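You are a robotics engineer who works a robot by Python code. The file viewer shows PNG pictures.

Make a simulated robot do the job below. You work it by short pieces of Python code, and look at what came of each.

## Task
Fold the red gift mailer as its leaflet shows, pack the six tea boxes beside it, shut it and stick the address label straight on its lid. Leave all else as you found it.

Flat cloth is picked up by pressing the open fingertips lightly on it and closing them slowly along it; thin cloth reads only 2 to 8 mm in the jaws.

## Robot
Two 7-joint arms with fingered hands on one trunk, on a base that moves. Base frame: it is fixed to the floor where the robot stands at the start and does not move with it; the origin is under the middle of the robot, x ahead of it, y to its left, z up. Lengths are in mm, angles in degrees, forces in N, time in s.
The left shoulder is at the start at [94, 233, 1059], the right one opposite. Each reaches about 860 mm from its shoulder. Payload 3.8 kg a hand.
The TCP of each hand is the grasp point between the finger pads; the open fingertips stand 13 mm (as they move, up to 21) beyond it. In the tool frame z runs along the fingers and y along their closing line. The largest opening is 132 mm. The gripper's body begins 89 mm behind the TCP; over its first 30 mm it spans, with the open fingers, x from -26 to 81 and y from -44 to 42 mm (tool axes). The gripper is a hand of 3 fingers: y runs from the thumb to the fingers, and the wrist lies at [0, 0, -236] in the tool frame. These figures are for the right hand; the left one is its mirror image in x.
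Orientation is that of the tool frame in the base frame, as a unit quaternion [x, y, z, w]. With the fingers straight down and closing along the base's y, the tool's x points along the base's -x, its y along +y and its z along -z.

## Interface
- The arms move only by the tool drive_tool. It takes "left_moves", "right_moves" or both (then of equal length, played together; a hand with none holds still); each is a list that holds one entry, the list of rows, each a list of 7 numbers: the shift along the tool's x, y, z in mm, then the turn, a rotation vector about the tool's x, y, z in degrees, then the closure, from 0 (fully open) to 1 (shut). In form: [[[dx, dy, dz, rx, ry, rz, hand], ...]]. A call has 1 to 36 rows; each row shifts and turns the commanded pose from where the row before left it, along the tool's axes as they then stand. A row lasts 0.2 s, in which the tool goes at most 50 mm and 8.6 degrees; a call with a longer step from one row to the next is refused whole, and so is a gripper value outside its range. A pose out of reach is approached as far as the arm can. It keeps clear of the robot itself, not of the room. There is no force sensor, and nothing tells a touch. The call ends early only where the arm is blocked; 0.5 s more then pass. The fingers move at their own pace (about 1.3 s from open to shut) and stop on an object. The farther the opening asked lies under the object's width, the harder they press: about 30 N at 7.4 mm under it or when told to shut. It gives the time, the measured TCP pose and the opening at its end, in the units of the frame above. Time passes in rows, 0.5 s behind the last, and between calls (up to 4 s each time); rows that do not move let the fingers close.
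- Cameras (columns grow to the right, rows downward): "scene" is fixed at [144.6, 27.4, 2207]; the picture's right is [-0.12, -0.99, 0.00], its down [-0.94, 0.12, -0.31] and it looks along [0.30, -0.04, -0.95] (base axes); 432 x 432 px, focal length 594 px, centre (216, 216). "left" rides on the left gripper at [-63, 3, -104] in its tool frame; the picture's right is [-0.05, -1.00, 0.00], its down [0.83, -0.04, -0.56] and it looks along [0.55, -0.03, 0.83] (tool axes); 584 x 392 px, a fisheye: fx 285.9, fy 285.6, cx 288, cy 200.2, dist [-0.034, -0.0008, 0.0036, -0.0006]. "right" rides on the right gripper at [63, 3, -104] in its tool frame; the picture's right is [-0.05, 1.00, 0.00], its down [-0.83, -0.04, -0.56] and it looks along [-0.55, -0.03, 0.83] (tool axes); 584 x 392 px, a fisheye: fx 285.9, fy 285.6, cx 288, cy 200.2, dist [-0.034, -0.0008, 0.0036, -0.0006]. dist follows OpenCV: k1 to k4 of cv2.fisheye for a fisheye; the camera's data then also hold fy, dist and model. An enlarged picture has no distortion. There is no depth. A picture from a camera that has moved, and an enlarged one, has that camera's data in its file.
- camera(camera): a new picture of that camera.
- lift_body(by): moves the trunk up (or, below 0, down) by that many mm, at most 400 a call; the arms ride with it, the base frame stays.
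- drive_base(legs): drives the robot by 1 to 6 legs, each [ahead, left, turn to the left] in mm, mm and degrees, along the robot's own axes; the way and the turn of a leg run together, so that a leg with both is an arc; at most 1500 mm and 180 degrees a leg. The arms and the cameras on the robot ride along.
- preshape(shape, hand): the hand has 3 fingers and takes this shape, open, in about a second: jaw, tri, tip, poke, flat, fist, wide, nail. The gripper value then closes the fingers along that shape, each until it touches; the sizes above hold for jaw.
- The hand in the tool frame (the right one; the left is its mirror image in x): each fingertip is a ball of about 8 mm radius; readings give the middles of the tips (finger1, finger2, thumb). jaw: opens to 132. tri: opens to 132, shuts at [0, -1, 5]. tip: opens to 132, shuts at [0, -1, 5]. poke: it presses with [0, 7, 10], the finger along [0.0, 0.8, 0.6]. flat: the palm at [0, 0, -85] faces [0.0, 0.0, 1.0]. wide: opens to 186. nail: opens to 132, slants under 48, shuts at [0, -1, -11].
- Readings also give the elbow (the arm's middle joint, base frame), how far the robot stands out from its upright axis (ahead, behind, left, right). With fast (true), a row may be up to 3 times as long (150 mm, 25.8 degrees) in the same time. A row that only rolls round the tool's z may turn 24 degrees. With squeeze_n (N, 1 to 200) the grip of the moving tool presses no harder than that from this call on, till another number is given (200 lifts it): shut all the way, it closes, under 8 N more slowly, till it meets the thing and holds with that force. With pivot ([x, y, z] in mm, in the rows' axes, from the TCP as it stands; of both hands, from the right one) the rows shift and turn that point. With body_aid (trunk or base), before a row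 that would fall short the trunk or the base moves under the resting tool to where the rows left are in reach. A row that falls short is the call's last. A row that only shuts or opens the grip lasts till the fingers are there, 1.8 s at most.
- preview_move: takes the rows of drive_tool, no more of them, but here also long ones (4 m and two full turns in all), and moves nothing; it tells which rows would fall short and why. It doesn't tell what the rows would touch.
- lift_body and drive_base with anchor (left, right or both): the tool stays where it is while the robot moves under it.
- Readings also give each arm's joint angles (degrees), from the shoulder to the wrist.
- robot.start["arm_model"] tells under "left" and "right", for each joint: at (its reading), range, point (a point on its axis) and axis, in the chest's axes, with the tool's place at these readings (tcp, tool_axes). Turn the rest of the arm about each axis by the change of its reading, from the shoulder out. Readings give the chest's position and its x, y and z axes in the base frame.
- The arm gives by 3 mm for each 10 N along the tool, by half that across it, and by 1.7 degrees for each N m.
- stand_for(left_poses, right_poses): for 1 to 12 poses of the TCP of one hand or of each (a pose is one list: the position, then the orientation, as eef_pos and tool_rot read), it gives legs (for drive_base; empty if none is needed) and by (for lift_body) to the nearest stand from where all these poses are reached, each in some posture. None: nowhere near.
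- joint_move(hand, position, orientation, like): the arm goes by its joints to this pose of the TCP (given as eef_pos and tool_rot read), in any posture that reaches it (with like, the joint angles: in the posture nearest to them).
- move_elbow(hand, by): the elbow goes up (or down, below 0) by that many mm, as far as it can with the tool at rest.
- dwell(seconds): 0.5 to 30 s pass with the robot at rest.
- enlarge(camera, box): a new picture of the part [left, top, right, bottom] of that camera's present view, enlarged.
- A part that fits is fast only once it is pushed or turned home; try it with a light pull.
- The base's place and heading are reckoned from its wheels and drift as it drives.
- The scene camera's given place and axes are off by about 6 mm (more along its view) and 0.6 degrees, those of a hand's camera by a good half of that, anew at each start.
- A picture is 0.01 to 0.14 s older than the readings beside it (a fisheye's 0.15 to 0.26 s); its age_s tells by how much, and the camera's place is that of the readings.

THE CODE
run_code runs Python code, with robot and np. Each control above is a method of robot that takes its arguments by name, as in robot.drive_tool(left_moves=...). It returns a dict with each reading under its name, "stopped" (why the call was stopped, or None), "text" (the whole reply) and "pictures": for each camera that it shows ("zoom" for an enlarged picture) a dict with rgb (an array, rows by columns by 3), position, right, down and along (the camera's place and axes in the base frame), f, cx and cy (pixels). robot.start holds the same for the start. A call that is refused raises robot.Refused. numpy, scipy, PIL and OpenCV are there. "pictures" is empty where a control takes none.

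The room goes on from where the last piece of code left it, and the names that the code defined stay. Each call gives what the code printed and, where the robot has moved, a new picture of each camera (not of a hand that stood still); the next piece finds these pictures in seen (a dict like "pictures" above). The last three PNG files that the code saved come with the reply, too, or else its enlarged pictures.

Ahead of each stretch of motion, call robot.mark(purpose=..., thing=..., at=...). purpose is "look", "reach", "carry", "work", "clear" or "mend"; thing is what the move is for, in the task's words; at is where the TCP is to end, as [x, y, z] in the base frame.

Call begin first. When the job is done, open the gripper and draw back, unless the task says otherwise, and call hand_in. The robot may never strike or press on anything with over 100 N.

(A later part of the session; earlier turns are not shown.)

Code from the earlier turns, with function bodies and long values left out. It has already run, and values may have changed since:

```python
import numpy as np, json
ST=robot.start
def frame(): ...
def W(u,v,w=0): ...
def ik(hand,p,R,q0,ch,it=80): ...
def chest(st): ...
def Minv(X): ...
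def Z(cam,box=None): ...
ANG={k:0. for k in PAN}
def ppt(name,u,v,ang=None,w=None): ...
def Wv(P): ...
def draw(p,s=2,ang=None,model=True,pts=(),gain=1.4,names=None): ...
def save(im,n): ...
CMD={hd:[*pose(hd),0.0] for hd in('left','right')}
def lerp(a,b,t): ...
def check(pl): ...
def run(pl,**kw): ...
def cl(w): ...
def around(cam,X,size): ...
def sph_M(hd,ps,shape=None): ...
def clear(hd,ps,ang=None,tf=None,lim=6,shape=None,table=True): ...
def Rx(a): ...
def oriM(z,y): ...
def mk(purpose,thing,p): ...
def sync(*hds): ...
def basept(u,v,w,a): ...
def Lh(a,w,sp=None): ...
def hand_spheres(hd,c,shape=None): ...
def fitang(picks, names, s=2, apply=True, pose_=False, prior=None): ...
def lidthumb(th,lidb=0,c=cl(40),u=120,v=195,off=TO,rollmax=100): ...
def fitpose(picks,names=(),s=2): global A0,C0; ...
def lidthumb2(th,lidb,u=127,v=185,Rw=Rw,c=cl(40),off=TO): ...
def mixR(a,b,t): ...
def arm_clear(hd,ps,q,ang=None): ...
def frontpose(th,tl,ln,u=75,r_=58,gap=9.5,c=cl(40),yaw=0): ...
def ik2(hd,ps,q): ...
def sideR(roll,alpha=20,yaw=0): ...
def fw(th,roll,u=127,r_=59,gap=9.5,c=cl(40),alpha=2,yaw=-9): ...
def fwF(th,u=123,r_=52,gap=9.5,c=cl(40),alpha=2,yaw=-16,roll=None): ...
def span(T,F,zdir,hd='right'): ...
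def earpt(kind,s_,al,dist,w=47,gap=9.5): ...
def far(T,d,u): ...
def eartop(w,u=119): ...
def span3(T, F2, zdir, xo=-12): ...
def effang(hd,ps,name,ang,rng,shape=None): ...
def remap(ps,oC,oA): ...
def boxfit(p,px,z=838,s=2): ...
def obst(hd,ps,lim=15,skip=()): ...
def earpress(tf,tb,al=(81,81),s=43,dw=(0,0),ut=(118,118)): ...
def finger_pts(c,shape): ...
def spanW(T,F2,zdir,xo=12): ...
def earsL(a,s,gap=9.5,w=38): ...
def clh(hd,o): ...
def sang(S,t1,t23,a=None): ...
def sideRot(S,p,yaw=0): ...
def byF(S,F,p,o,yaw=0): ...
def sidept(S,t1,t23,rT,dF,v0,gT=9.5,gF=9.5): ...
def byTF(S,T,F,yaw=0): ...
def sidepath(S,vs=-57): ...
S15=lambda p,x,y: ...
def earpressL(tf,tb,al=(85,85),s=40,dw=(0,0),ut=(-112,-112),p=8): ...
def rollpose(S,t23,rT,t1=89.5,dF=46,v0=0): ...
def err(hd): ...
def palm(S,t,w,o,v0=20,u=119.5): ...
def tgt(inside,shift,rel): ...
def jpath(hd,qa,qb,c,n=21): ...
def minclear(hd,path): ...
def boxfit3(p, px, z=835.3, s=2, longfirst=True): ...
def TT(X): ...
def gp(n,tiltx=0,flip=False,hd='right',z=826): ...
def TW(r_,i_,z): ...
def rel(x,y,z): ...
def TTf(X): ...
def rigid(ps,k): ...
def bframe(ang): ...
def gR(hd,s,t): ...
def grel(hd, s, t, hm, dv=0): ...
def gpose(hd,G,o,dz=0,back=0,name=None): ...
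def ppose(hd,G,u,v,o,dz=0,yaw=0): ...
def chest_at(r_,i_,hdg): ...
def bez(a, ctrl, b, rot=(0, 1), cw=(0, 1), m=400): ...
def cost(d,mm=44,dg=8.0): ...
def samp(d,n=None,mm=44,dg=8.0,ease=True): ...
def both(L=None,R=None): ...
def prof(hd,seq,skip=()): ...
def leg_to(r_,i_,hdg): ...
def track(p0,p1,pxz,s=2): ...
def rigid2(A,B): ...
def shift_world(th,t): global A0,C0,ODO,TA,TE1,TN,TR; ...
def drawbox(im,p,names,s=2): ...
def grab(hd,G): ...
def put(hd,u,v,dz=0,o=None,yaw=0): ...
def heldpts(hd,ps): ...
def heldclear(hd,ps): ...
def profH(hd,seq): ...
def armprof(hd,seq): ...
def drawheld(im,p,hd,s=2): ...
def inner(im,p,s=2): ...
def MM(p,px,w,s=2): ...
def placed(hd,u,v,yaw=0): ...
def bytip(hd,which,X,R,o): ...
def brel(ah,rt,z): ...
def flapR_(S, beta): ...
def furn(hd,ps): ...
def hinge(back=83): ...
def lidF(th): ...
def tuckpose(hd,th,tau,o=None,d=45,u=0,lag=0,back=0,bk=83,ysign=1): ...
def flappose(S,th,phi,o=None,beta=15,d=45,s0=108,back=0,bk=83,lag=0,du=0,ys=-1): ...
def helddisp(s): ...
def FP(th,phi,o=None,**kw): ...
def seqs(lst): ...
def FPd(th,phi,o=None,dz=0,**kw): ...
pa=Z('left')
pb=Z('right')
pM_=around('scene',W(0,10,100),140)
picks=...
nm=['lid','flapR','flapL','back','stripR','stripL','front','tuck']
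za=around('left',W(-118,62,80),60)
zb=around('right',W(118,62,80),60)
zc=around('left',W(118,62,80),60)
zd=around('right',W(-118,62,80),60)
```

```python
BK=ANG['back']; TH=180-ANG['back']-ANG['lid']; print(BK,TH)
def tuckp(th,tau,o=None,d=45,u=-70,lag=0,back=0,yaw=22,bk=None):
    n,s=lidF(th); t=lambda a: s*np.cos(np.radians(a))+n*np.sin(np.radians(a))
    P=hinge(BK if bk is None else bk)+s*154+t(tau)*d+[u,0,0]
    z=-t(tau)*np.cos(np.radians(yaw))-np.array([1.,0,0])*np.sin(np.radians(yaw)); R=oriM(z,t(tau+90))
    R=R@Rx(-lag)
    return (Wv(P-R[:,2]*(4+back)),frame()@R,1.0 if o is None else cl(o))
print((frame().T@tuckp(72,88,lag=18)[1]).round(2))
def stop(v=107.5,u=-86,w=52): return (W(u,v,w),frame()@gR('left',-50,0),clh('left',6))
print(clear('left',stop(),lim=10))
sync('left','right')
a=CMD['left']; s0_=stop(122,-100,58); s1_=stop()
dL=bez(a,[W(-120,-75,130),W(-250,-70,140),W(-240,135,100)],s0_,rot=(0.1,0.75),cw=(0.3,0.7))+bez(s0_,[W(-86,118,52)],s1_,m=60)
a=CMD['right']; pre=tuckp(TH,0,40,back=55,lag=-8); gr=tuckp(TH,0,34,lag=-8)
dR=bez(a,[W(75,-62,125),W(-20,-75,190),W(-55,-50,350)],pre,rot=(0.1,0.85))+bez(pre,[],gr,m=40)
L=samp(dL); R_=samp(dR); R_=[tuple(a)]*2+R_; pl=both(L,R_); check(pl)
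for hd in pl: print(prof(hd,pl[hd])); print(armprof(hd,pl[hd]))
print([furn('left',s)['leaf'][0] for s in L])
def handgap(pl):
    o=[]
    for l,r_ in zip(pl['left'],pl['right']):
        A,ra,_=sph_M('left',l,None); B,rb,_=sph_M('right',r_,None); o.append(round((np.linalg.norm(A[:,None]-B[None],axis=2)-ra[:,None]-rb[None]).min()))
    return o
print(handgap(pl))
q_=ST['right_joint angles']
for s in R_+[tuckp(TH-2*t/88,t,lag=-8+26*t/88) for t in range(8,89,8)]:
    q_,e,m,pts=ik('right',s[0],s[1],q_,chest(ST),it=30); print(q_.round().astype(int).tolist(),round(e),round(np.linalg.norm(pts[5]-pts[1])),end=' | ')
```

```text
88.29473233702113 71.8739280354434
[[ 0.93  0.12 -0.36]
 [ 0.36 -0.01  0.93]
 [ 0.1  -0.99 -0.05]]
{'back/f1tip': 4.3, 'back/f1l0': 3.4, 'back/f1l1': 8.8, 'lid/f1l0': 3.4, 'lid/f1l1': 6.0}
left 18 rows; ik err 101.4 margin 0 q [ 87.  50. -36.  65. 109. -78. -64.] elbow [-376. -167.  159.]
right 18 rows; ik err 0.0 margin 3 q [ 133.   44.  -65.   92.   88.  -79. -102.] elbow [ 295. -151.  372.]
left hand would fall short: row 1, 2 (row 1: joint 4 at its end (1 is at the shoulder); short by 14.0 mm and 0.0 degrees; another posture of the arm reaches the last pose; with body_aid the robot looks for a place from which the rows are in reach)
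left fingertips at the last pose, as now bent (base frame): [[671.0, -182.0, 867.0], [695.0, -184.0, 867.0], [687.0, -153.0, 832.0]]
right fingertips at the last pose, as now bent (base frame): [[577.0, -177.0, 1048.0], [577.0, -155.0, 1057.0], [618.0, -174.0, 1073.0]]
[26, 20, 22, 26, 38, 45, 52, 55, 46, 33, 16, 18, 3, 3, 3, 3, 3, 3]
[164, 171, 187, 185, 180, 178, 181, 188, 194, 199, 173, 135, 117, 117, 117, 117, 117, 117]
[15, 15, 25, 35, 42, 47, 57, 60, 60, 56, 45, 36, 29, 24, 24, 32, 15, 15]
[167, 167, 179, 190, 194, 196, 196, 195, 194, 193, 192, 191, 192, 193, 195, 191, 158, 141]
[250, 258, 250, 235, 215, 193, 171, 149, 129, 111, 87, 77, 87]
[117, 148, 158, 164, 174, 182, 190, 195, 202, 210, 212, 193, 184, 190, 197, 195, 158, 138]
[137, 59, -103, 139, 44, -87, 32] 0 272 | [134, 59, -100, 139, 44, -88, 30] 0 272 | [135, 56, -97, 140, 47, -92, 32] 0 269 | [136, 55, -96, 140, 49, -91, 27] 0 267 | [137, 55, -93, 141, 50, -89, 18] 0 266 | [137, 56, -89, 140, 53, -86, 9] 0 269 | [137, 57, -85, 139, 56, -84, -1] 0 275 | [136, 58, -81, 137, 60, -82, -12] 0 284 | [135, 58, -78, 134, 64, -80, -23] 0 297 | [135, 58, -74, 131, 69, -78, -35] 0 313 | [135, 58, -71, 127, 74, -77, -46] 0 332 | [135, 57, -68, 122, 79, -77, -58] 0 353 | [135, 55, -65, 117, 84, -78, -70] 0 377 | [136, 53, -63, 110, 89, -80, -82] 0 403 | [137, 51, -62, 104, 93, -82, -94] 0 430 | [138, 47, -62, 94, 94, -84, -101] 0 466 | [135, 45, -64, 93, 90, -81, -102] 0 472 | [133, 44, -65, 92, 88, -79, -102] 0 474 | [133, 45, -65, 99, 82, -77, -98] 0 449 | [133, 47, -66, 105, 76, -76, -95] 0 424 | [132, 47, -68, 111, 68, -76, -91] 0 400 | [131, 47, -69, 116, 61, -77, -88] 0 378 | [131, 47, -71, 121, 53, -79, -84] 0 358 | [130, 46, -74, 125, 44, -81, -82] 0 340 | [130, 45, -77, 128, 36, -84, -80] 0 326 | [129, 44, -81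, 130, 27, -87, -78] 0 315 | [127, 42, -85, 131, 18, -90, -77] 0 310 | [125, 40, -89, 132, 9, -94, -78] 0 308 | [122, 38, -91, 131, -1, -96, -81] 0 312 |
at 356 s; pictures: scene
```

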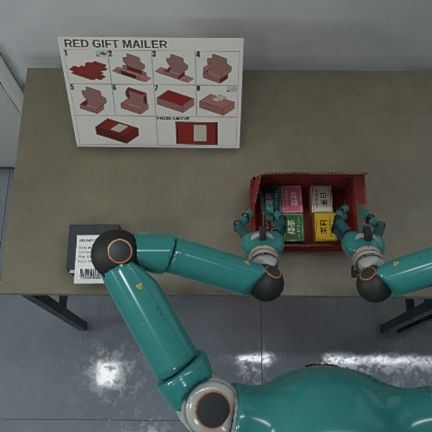

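```python
a=CMD['left']
m1=(W(-122,-44,112),frame()@Rx(-20)@frame().T@a[1],a[2])
m2=(W(-200,-35,112),lerp((m1[0],frame()@Rx(-30)@frame().T@a[1],0),s0_,0.3)[1],a[2])
dL=bez(a,[W(-108,-42,112)],m1,m=100)+bez(m1,[],m2,m=100)+bez(m2,[W(-235,0,110),W(-215,130,95)],s0_,rot=(0,0.7),cw=(0.1,0.6))+bez(s0_,[W(-86,118,52)],s1_,m=60)
L=samp(dL); a=CMD['right']; R_=[tuple(a)]*2+samp(dR); pl=both(L,R_); check(pl)
for hd in pl: print(prof(hd,pl[hd]))
print([furn('left',s)['leaf'][0] for s in L]); print(handgap(pl))
```

```text
left 18 rows; ik err 0.0 margin 2 q [ 87.  50. -37.  65. 109. -77. -64.] elbow [-376. -167.  159.]
right 18 rows; ik err 0.0 margin 3 q [ 133.   44.  -65.   92.   88.  -79. -102.] elbow [ 295. -151.  372.]
every row is in reach
left fingertips at the last pose, as now bent (base frame): [[671.0, -182.0, 867.0], [695.0, -184.0, 866.0], [687.0, -153.0, 832.0]]
right fingertips at the last pose, as now bent (base frame): [[577.0, -177.0, 1048.0], [577.0, -155.0, 1057.0], [618.0, -174.0, 1073.0]]
[19, 27, 23, 19, 20, 36, 51, 59, 60, 50, 30, 16, 17, 3, 3, 3, 3, 3]
[15, 15, 25, 35, 42, 47, 57, 60, 60, 56, 45, 36, 29, 24, 24, 32, 15, 15]
[236, 246, 248, 244, 240, 238, 216, 186, 156, 129, 105, 86, 77, 87]
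[105, 108, 101, 113, 133, 154, 172, 185, 194, 203, 213, 212, 196, 190, 197, 195, 158, 138]
at 356 s; pictures: scene
```

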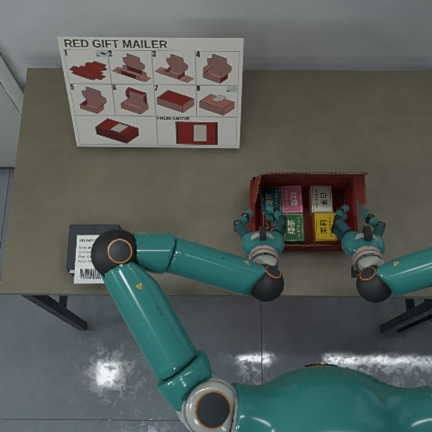

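```python
s1_=stop(109)
dL=bez(CMD['left'],[W(-108,-42,112)],m1,m=100)+bez(m1,[],m2,m=100)+bez(m2,[W(-235,0,110),W(-215,130,95)],s0_,rot=(0,0.7),cw=(0.1,0.6))+bez(s0_,[W(-86,118,52)],s1_,m=60)
L=samp(dL,n=16); pl=both(L,R_)
mk('reach','front tuck of the mailer lid',gr[0])
r=run(pl)
```

```text
t 359.9
left M [-86.6 109.8  53.4] err [-0.6  0.8  1.4] rot [ 0.1 -0.1  0. ] w 6.9 q [102.  59. -73.  66. 138. -63. -74.]
   tips [[-76.3, 98.1, 58.7], [-74.6, 122.5, 58.7], [-91.3, 110.1, 42.3]] tool [[-11.7, 10.7, 4.5], [12.7, 11.7, 5.8], [0.3, -11.6, 3.5]]
right M [-68.4  18.9 266.4] err [ 0.1  0.4 -0.5] rot [-0.1 -0.1 -0.2] w 33.8 q [ 146.   47.  -84.   92.  100.  -66. -102.]
   tips [[-60.4, -0.3, 248.1], [-83.6, -2.7, 255.2], [-69.1, 44.3, 273.8]] tool [[11.8, 24.8, 4.2], [-12.5, 25.2, 5.8], [-0.4, -26.0, 4.7]]
at 360 s; pictures: scene, right, left
```

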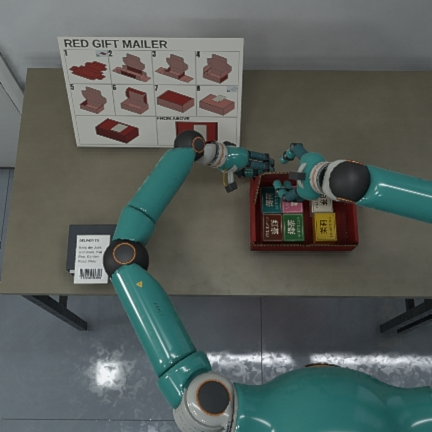

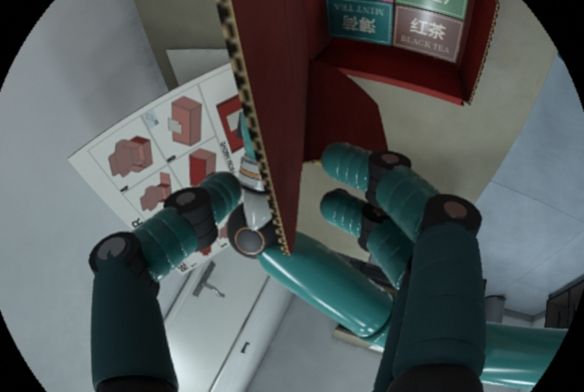

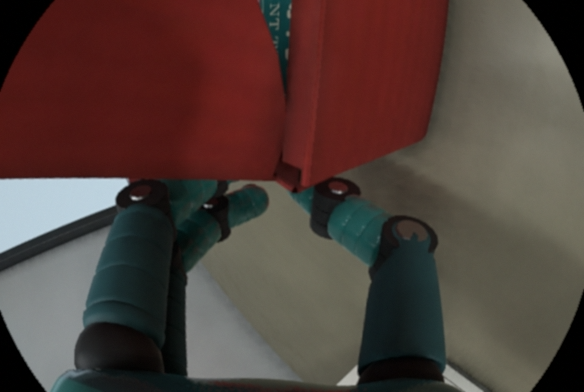

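```python
pa=Z('left'); pb=Z('right'); nm=['lid','flapR','flapL','back','stripR','stripL','front','tuck']
save(draw(pa,s=2,gain=1.6,names=nm),'a.png'); save(draw(pb,s=2,gain=1.6,names=nm),'b.png')
pM_=around('scene',W(-30,50,100),140); save(draw(pM_,s=2,gain=1.6,names=nm),'c.png')
```

```text
at 360 s; pictures: a.png, b.png, c.png
```

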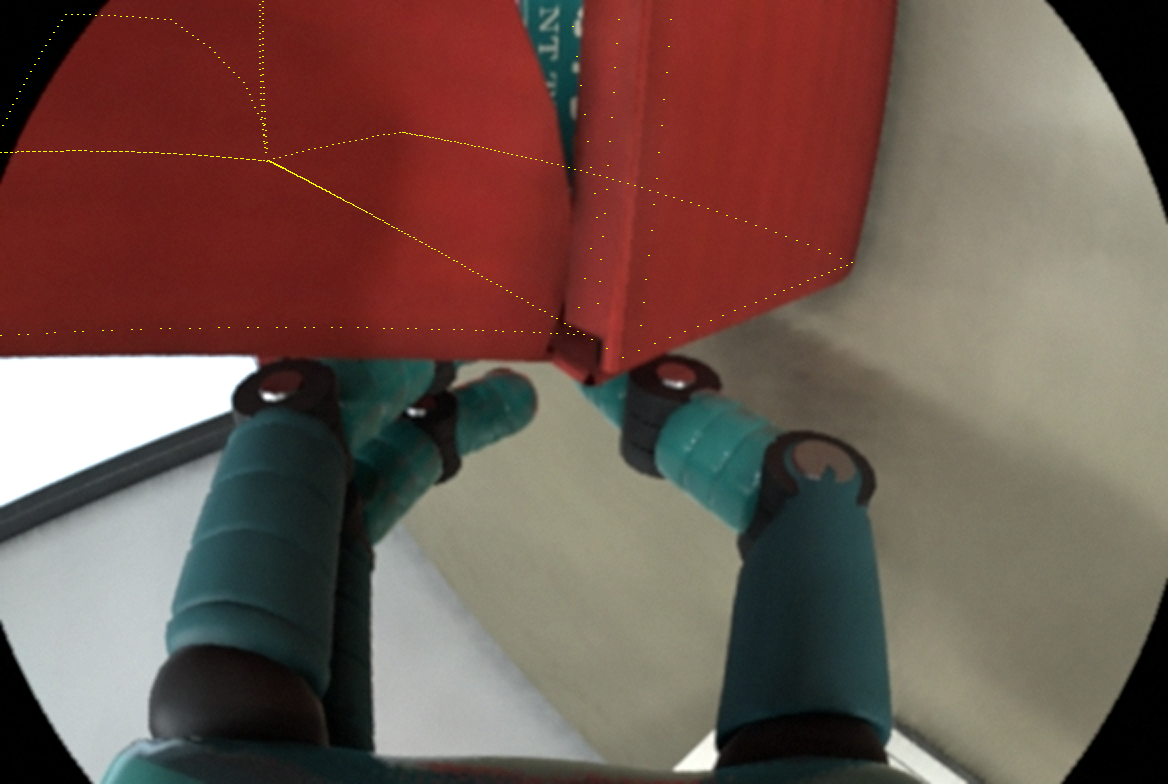

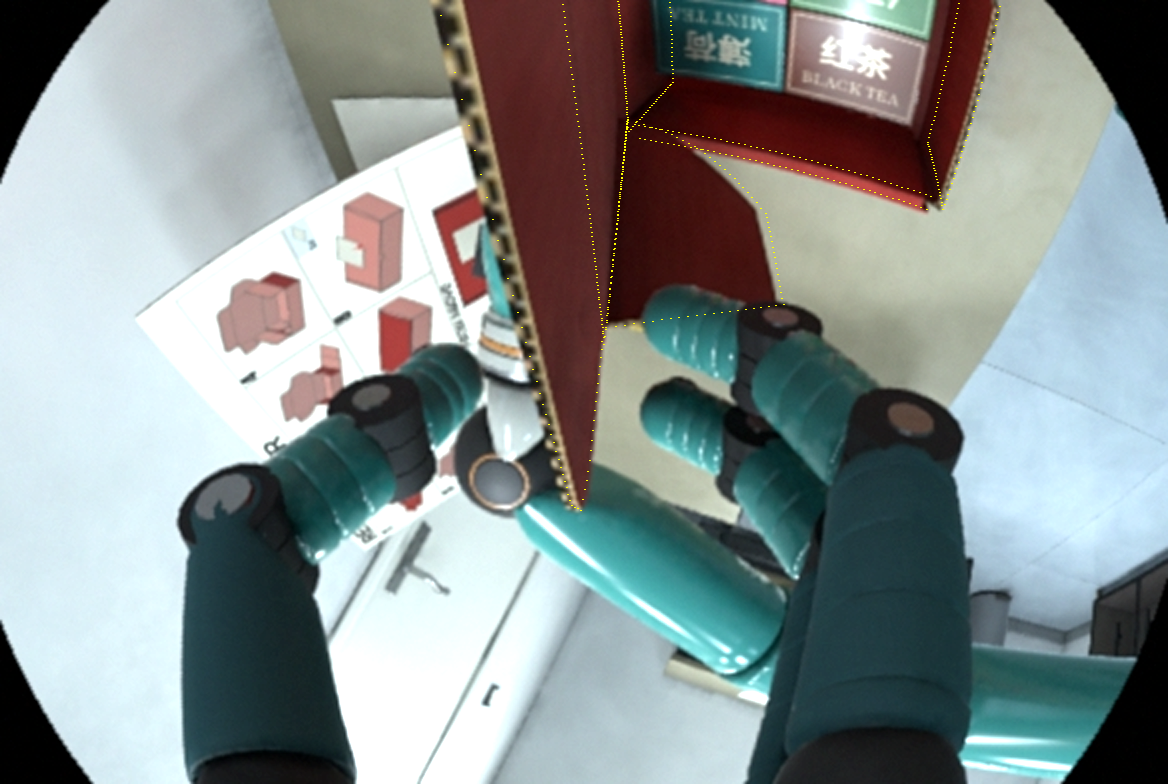

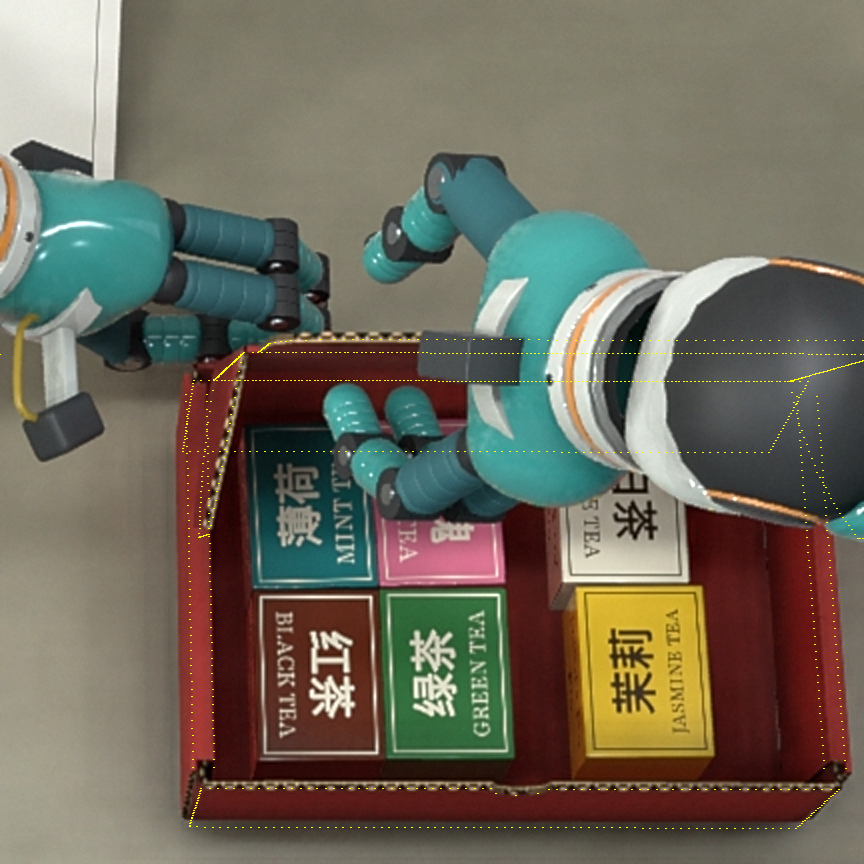

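```python
BK=87.0; TH=71.3
sync('left','right')
def TP(t,o=None): return tuckp(TH-1.5*t/88,t,o,lag=-8+26*t/88)
mk('work','front tuck of the mailer lid',TP(88)[0])
r=run({'right':[TP(0,20),TP(0)]},squeeze_n=30)
assert ST['right_width']<6
r=run({'right':[TP(t) for t in(6,15,25,35)]},squeeze_n=30)
```

```text
t 361.7
left M [-86.6 110.1  53.3] err [-0.   0.3 -0.1] rot [0. 0. 0.] w 6.9 q [102.  59. -73.  66. 138. -63. -74.]
   tips [[-76.3, 98.4, 58.6], [-74.7, 122.8, 58.6], [-91.4, 110.4, 42.2]] tool [[-11.7, 10.7, 4.5], [12.7, 11.7, 5.8], [0.3, -11.6, 3.5]]
right M [-68.6  18.3 265.2] err [-0.  0. -1.] rot [-0.1 -0.2  0.3] w 0.0 q [ 146.   47.  -84.   93.   99.  -65. -102.]
   tips [[-59.1, 15.6, 253.8], [-81.9, 13.1, 263.2], [-69.6, 27.3, 265.2]] tool [[12.5, 7.0, 4.8], [-12.3, 6.2, 4.4], [0.2, -8.0, 4.2]]
t 363.2
left M [-86.3 109.5  53.4] err [ 0.2 -0.3  0. ] rot [0. 0. 0.] w 6.9 q [102.  59. -73.  66. 138. -63. -75.]
   tips [[-76.0, 97.8, 58.7], [-74.4, 122.2, 58.7], [-91.1, 109.9, 42.3]] tool [[-11.7, 10.7, 4.5], [12.7, 11.7, 5.8], [0.3, -11.6, 3.5]]
right M [-67.7  -6.9 250.1] err [ 0.8 -0.3  1.8] rot [0.2 0.4 0.3] w 0.0 q [150.  50. -92. 119.  62. -61. -76.]
   tips [[-57.9, -3.8, 239.0], [-80.1, -10.0, 246.0], [-69.2, 1.2, 254.0]] tool [[12.5, 7.0, 4.8], [-11.5, 5.0, 4.8], [0.2, -8.0, 4.2]]
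at 363 s; pictures: scene, right
```

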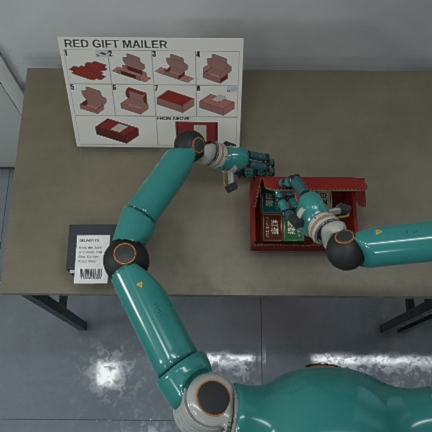

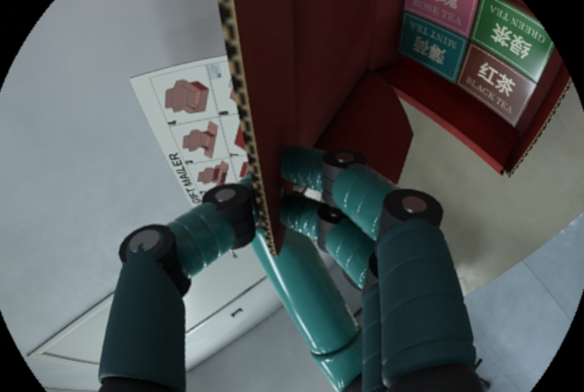

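```python
def TP(t,o=None): return tuckp(TH-1.5*t/88,t,o,lag=-8+23*t/88)
pl={'right':[TP(t) for t in(45,55,65,75,84,90)]}; check(pl)
r=run(pl,squeeze_n=30)
```

```text
right 6 rows; ik err 0.0 margin 12 q [119.  38. -94. 130.  -9. -97. -81.] elbow [ 282. -130.  279.]
every row is in reach
right fingertips at the last pose, as now bent (base frame): [[569.0, -178.0, 998.0], [563.0, -155.0, 997.0], [564.0, -165.0, 1011.0]]
Traceback (most recent call last):
  File "code237", line 3, in <module>
    r=run(pl,squeeze_n=30)
  File "code14", line 55, in run
    r=upd(robot.drive_tool(**{hd+'_moves':[rows(hd,s[i:j])] for hd,s in pl.items()},**kw))
          ~~~~~~~~~~~~~~~~^^^^^^^^^^^^^^^^^^^^^^^^^^^^^^^^^^^^^^^^^^^^^^^^^^^^^^^^^^^^^^^
Refused: row 1 steps farther than a row can; nothing moved
at 363 s; pictures: scene
```

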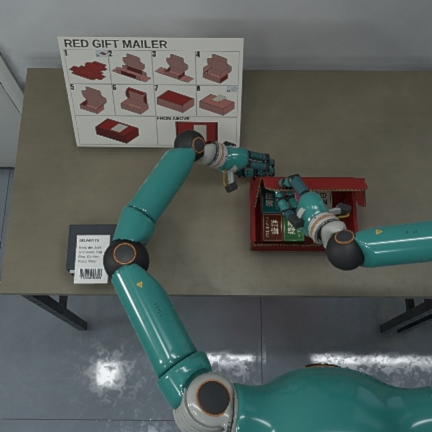

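```python
ANG.update(back=BK,lid=180-BK-69.8,tuck=90)
pa=Z('left'); pb=Z('right')
save(draw(pa,s=2,gain=1.6,names=nm),'a.png'); save(draw(pb,s=2,gain=2,names=nm),'b.png')
pM_=around('scene',W(0,20,130),140); save(draw(pM_,s=2,gain=1.6,names=nm),'c.png')
```

```text
at 363 s; pictures: a.png, b.png, c.png
```

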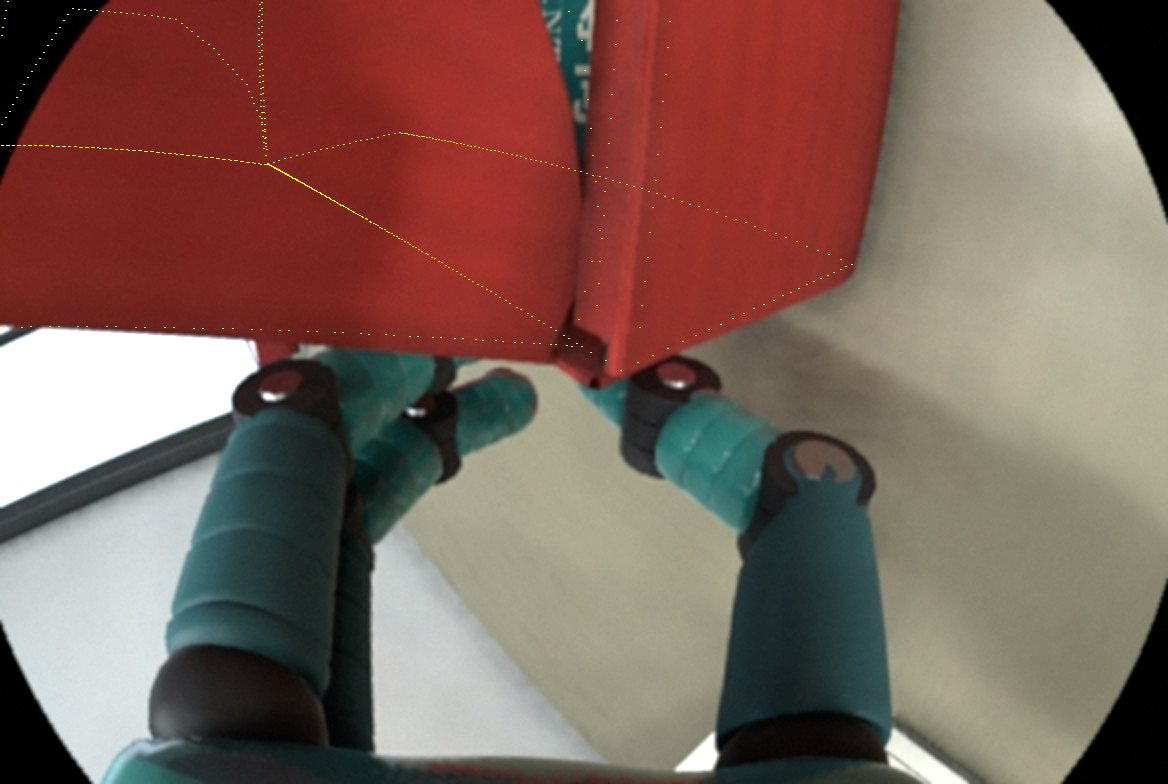

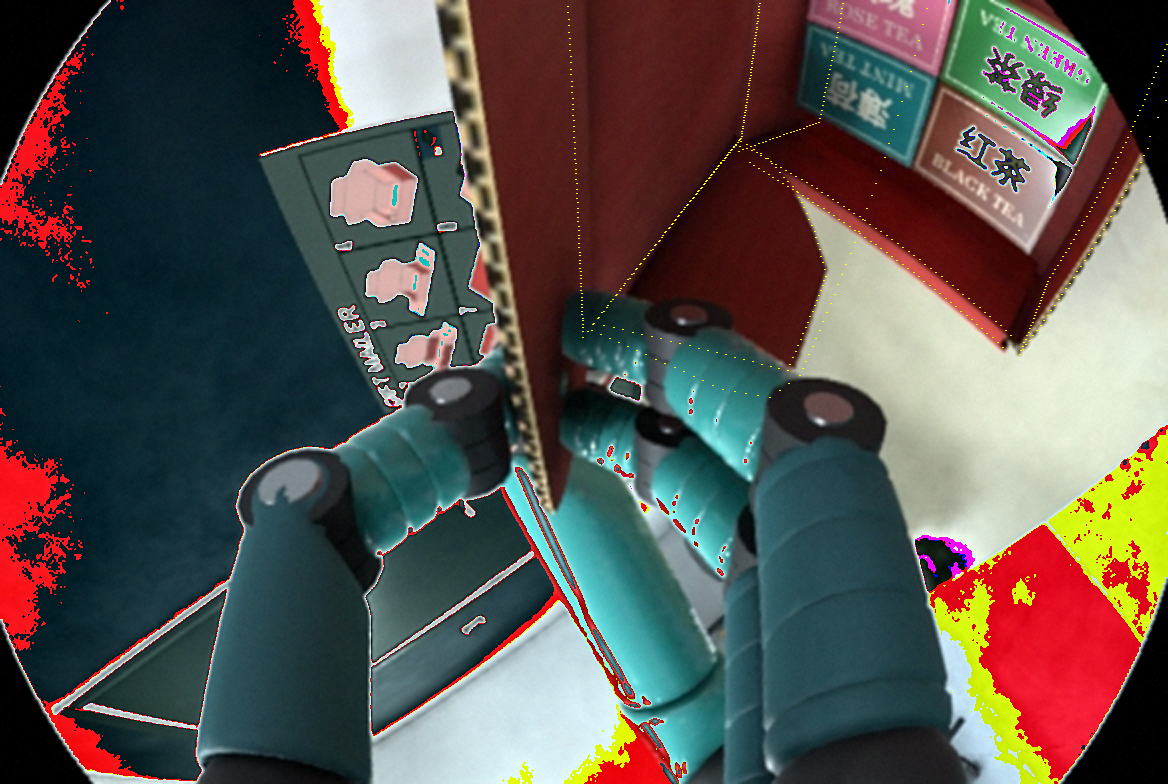

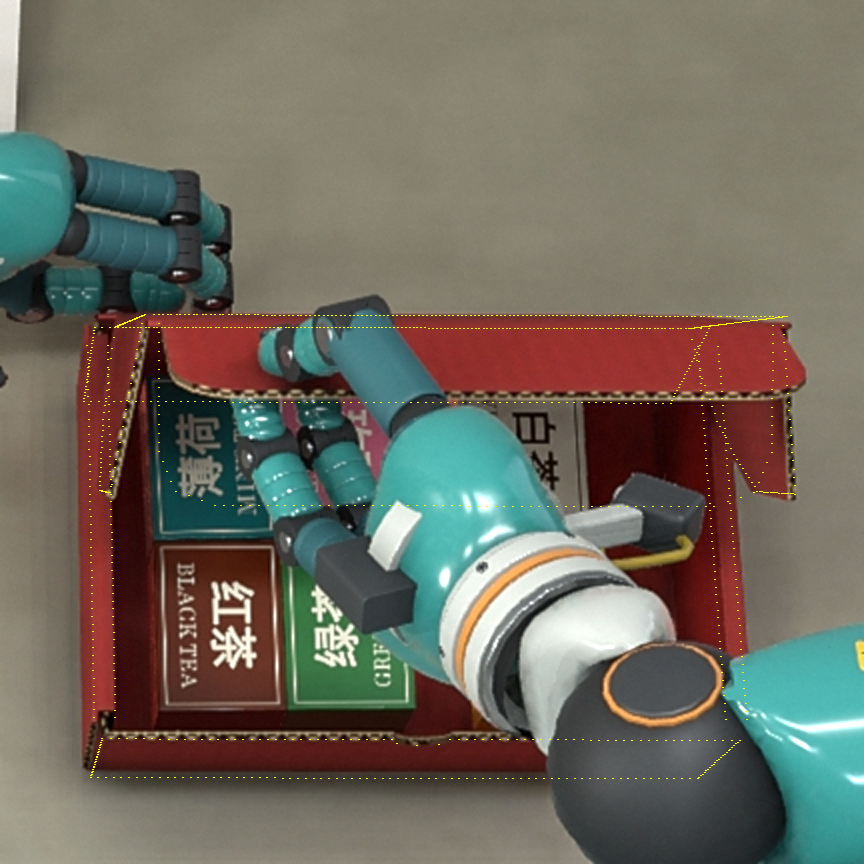

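```python
pl={'right':[TP(t) for t in(42,51,60,69,78,86,90)]}
r=run(pl,squeeze_n=30)
pa=Z('left'); pb=Z('right')
save(draw(pa,s=2,gain=1.6,names=nm),'a.png'); save(draw(pb,s=2,gain=1.8,names=nm),'b.png')
pM_=around('scene',W(0,20,130),140); save(draw(pM_,s=2,gain=1.6,names=nm),'c.png')
```

```text
t 365.1
left M [-86.5 109.6  53.9] err [ 0.1 -0.2  0.5] rot [0. 0. 0.] w 6.9 q [102.  59. -73.  66. 138. -63. -74.]
   tips [[-76.1, 97.9, 59.2], [-74.5, 122.3, 59.2], [-91.2, 109.9, 42.8]] tool [[-11.7, 10.7, 4.5], [12.7, 11.7, 5.8], [0.3, -11.6, 3.5]]
right M [-69.6 -18.7 206.9] err [-1.  -3.3  3.8] rot [0.2 0.4 0.8] w 0.0 q [ 140.   33. -113.  130.    1.  -98.  -58.]
   tips [[-60.0, -10.2, 201.5], [-81.4, -16.9, 199.6], [-71.3, -17.0, 213.7]] tool [[11.3, 7.1, 3.9], [-11.2, 6.3, 5.6], [-0.1, -6.7, 2.6]]
at 365 s; pictures: scene, right, a.png, b.png, c.png
```

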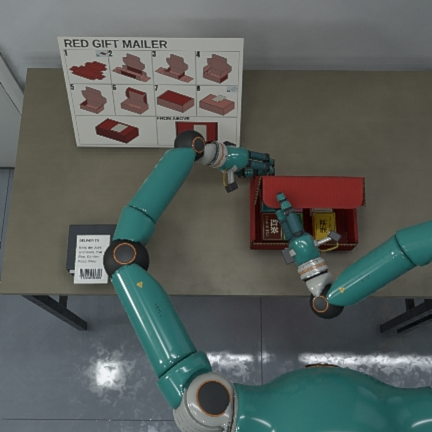

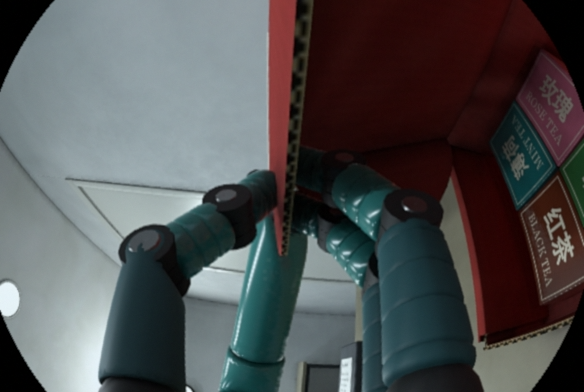

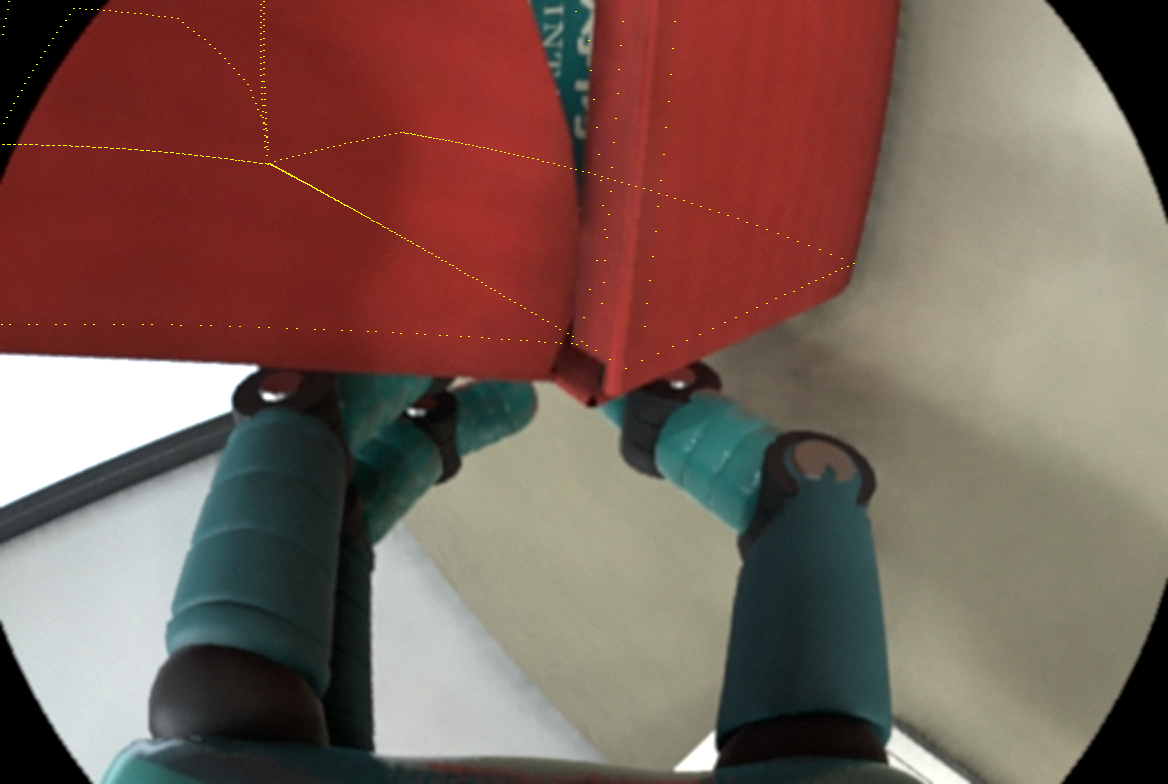

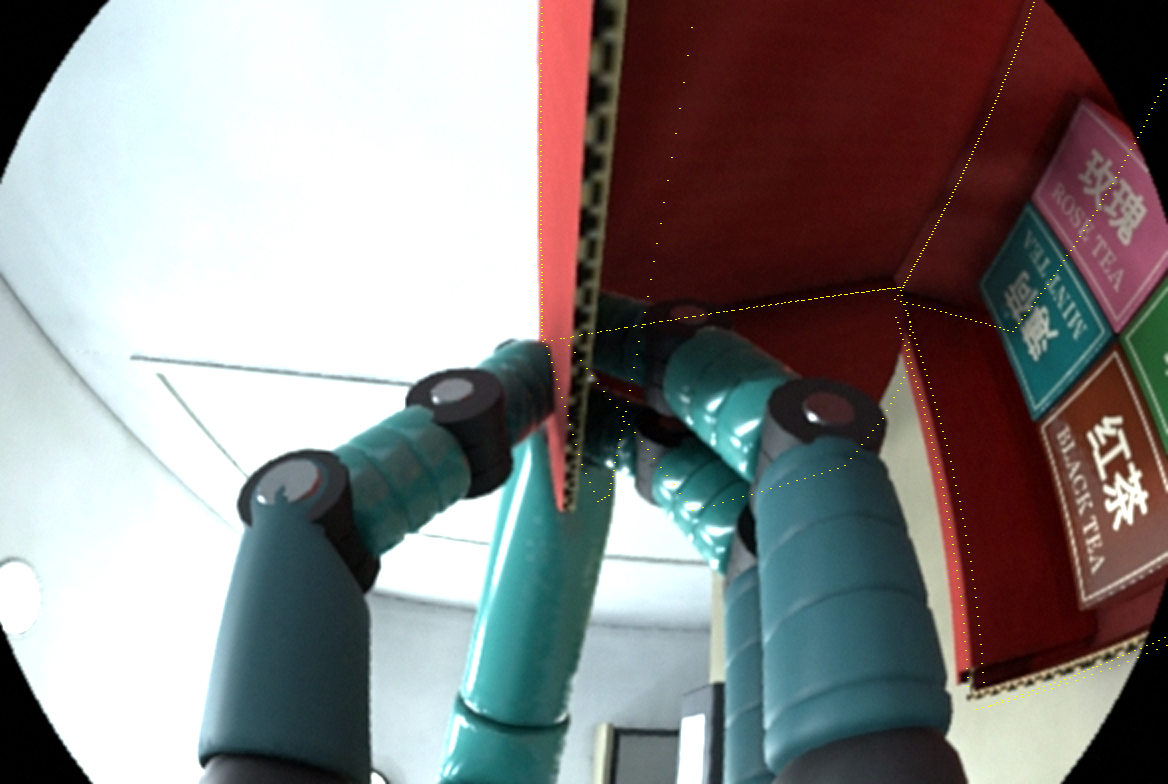

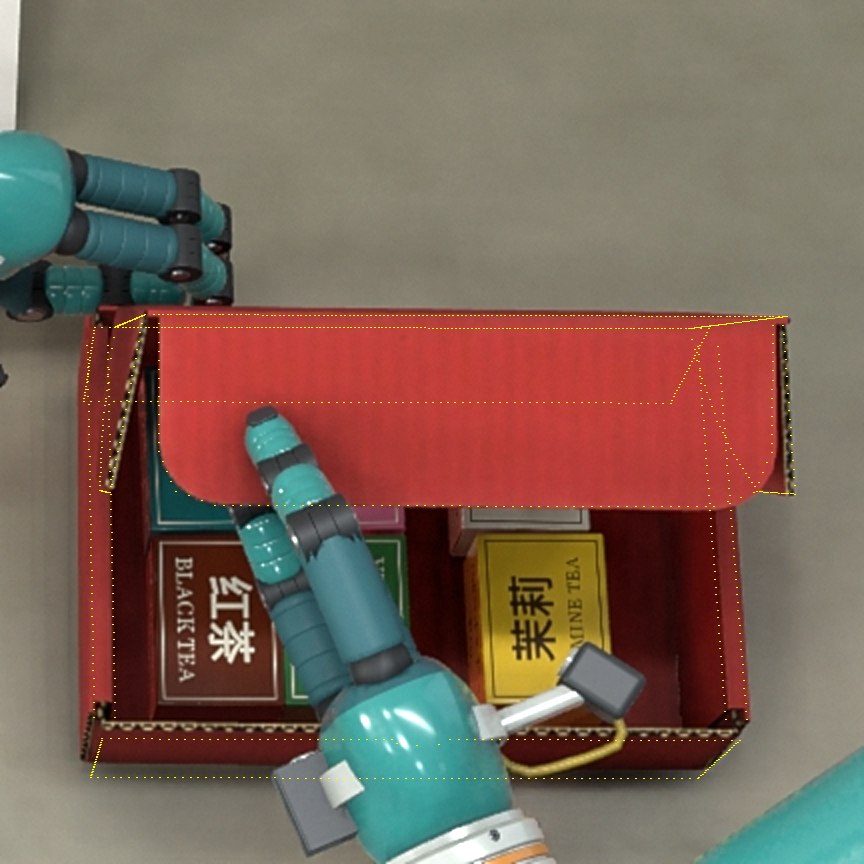

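```python
C0=W(-0.5,3.2)[:2]
def pushp(th,tau,d,pitch=57,o=42,u=-62,gap=0,bk=None):
    n,s=lidF(th); t=lambda a: s*np.cos(np.radians(a))+n*np.sin(np.radians(a))
    P=hinge(BK if bk is None else bk)+s*154+t(tau)*d-t(tau+90)*(9.0+gap)+[u,0,0]
    p=np.radians(pitch); R=frame()@oriM([0,np.cos(p),-np.sin(p)],[0,-np.sin(p),-np.cos(p)])
    return bytip('right','f',Wv(P),R,o)
def angs(th,tau,fl=85): return {**ANG,'back':BK,'lid':180-BK-th,'tuck':tau,'flapR':fl,'flapL':fl}
sync('right'); a=CMD['right']
o1=(a[0],a[1],cl(30)); e=pushp(72,60,46,gap=14)
back=(a[0]-a[1][:,2]*38+[0,0,8],a[1],cl(32))
d=bez(o1,[],back,m=60)+bez(back,[back[0]+frame()@[3,-22,18],e[0]+frame()@[0,-45,25]],e,rot=(0,0.9))
R_=[o1]+samp(d); check(both(R=R_))
for tau in(56,62,68): print([round(min(list(clear('right',s,angs(72,tau),lim=40).values())+[40])) for s in R_])
q_=ST['right_joint angles']
path=[(72,60,46),(70,72,44.5),(64,82,42.5),(55,87,40.5),(45,91,38.5),(36,95,37),(29,98,35.5),(23,98,35),(18,95,34.5)]
for s in R_: q_,e_,m,pts=ik('right',s[0],s[1],q_,chest(ST),it=30)
print(q_.round())
for th,tau,d_ in path:
    s=pushp(th,tau,d_); q_,e_,m,pts=ik('right',s[0],s[1],q_,chest(ST),it=30)
    print(th,tau,Minv(s[0]).round(),q_.round().astype(int).tolist(),round(e_),{k:v for k,v in clear('right',s,angs(th,tau,89),lim=14).items() if 'f2' not in k},ppt('tuck',0,374,angs(th,tau)).round())
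```

```text
right 12 rows; ik err 0.0 margin 5 q [145.  34. -77.  85.  85. -92. -99.] elbow [ 227. -172.  424.]
every row is in reach
right fingertips at the last pose, as now bent (base frame): [[594.0, -190.0, 1062.0], [598.0, -167.0, 1061.0], [607.0, -180.0, 1070.0]]
[-6, 3, 21, 22, 24, 17, 9, 4, 4, 7, 11, 10]
[-9, 0, 21, 25, 19, 13, 8, 7, 10, 14, 17, 15]
[-3, 3, 24, 21, 16, 11, 10, 12, 16, 21, 23, 20]
[145.  34. -77.  85.  85. -92. -99.]
72 60 [-62.  14. 259.] [145, 34, -78, 87, 85, -91, -97] 0 {'tuck/f1tip': -0.7, 'tuck/f1l0': 0.4, 'tuck/f1l1': 10.5} [  0. -29. 234.]
70 72 [-62.   8. 246.] [144, 35, -79, 90, 84, -90, -95] 0 {'tuck/f1tip': -0.7, 'tuck/f1l0': 1.9} [  0. -36. 216.]
64 82 [-62.  -6. 228.] [143, 35, -80, 94, 83, -90, -91] 0 {'tuck/f1tip': -0.6, 'tuck/f1l0': 3.3} [  0. -47. 192.]
55 87 [-62. -22. 206.] [142, 35, -81, 99, 82, -89, -86] 0 {'lid/thtip': 11.9, 'tuck/f1tip': -0.6, 'tuck/f1l0': 4.3, 'tuck/thtip': 11.9} [  0. -61. 165.]
45 91 [-62. -37. 182.] [141, 35, -82, 103, 81, -88, -81] 0 {'lid/thtip': 9.6, 'lid/thl0': 12.6, 'tuck/f1tip': -0.5, 'tuck/f1l0': 4.9, 'tuck/thtip': 9.8, 'tuck/thl0': 12.6} [  0. -72. 135.]
36 95 [-62. -46. 158.] [140, 34, -84, 106, 79, -87, -78] 0 {'lid/thtip': 8.2, 'lid/thl0': 11.7, 'tuck/f1tip': -0.5, 'tuck/f1l0': 5.2, 'tuck/thtip': 13.2} [  0. -75. 107.]
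29 98 [-62. -51. 139.] [139, 33, -85, 108, 77, -86, -75] 0 {'lid/thtip': 6.6, 'lid/thl0': 10.5, 'tuck/f1tip': -0.4, 'tuck/f1l0': 5.3} [  0. -75.  86.]
23 98 [-62. -55. 123.] [138, 33, -86, 109, 75, -86, -73] 0 {'lid/thtip': 4.0, 'lid/thl0': 8.3, 'tuck/f1tip': -0.4, 'tuck/f1l0': 5.2} [  0. -75.  69.]
18 95 [-62. -58. 110.] [137, 32, -87, 110, 74, -85, -72] 0 {'front/f1tip': 7.0, 'front/f1l0': 8.7, 'lid/thtip': 1.8, 'lid/thl0': 6.3, 'tuck/f1tip': -0.4, 'tuck/f1l0': 5.1} [  0. -78.  56.]
at 365 s; pictures: scene
```

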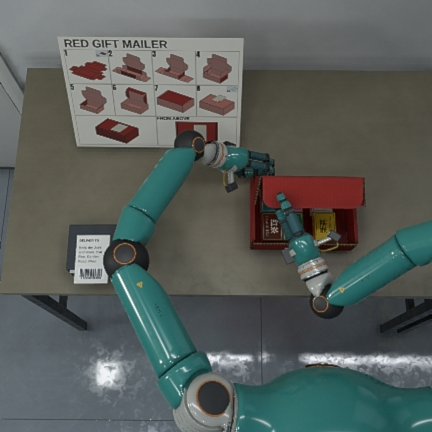

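```python
o1=(a[0]+[0,0,7],a[1],cl(30)); e=pushp(72,60,46,gap=15)
back=(a[0]-a[1][:,2]*38+[0,0,13],a[1],cl(32))
d=bez(o1,[],back,m=60)+bez(back,[back[0]+frame()@[3,-26,18],e[0]+frame()@[0,-52,34]],e,rot=(0,0.9))
R_=[o1]+samp(d)
for tau in(56,68): print([round(min(list(clear('right',s,angs(72,tau),lim=40).values())+[40])) for s in R_])
mk('reach','outer face of the front tuck',e[0])
r=run(both(R=R_),squeeze_n=30)
pa=Z('left'); pb=Z('right'); ANG.update(angs(72,60,81))
save(draw(pa,s=2,gain=1.6,names=nm),'a.png'); save(draw(pb,s=2,gain=1.6,names=nm),'b.png')
pM_=around('scene',W(0,20,130),140); save(draw(pM_,s=2,gain=1.6,names=nm),'c.png')
```

```text
[-8, 2, 23, 27, 24, 18, 13, 10, 10, 12, 14, 11]
[4, 8, 23, 21, 18, 16, 17, 20, 23, 26, 26, 20]
t 368.0
left M [-86.  106.7  53.3] err [ 0.1  0.1 -0.1] rot [0. 0. 0.] w 6.8 q [102.  59. -73.  66. 138. -63. -74.]
   tips [[-74.6, 94.8, 58.2], [-74.0, 119.4, 58.6], [-90.7, 107.0, 42.2]] tool [[-11.9, 11.1, 5.6], [12.7, 11.7, 5.8], [0.3, -11.6, 3.5]]
right M [-61.8  20.4 270. ] err [ 0.2  3.  -3.6] rot [-0.4 -0.3 -0.7] w 42.1 q [147.  34. -80.  84.  87. -90. -99.]
   tips [[-50.0, -2.3, 248.4], [-74.3, -1.5, 250.1], [-61.8, 47.6, 281.8]] tool [[11.9, 30.7, 6.1], [-12.4, 29.3, 4.8], [-0.3, -29.3, 4.7]]
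at 368 s; pictures: scene, right, a.png, b.png, c.png
```

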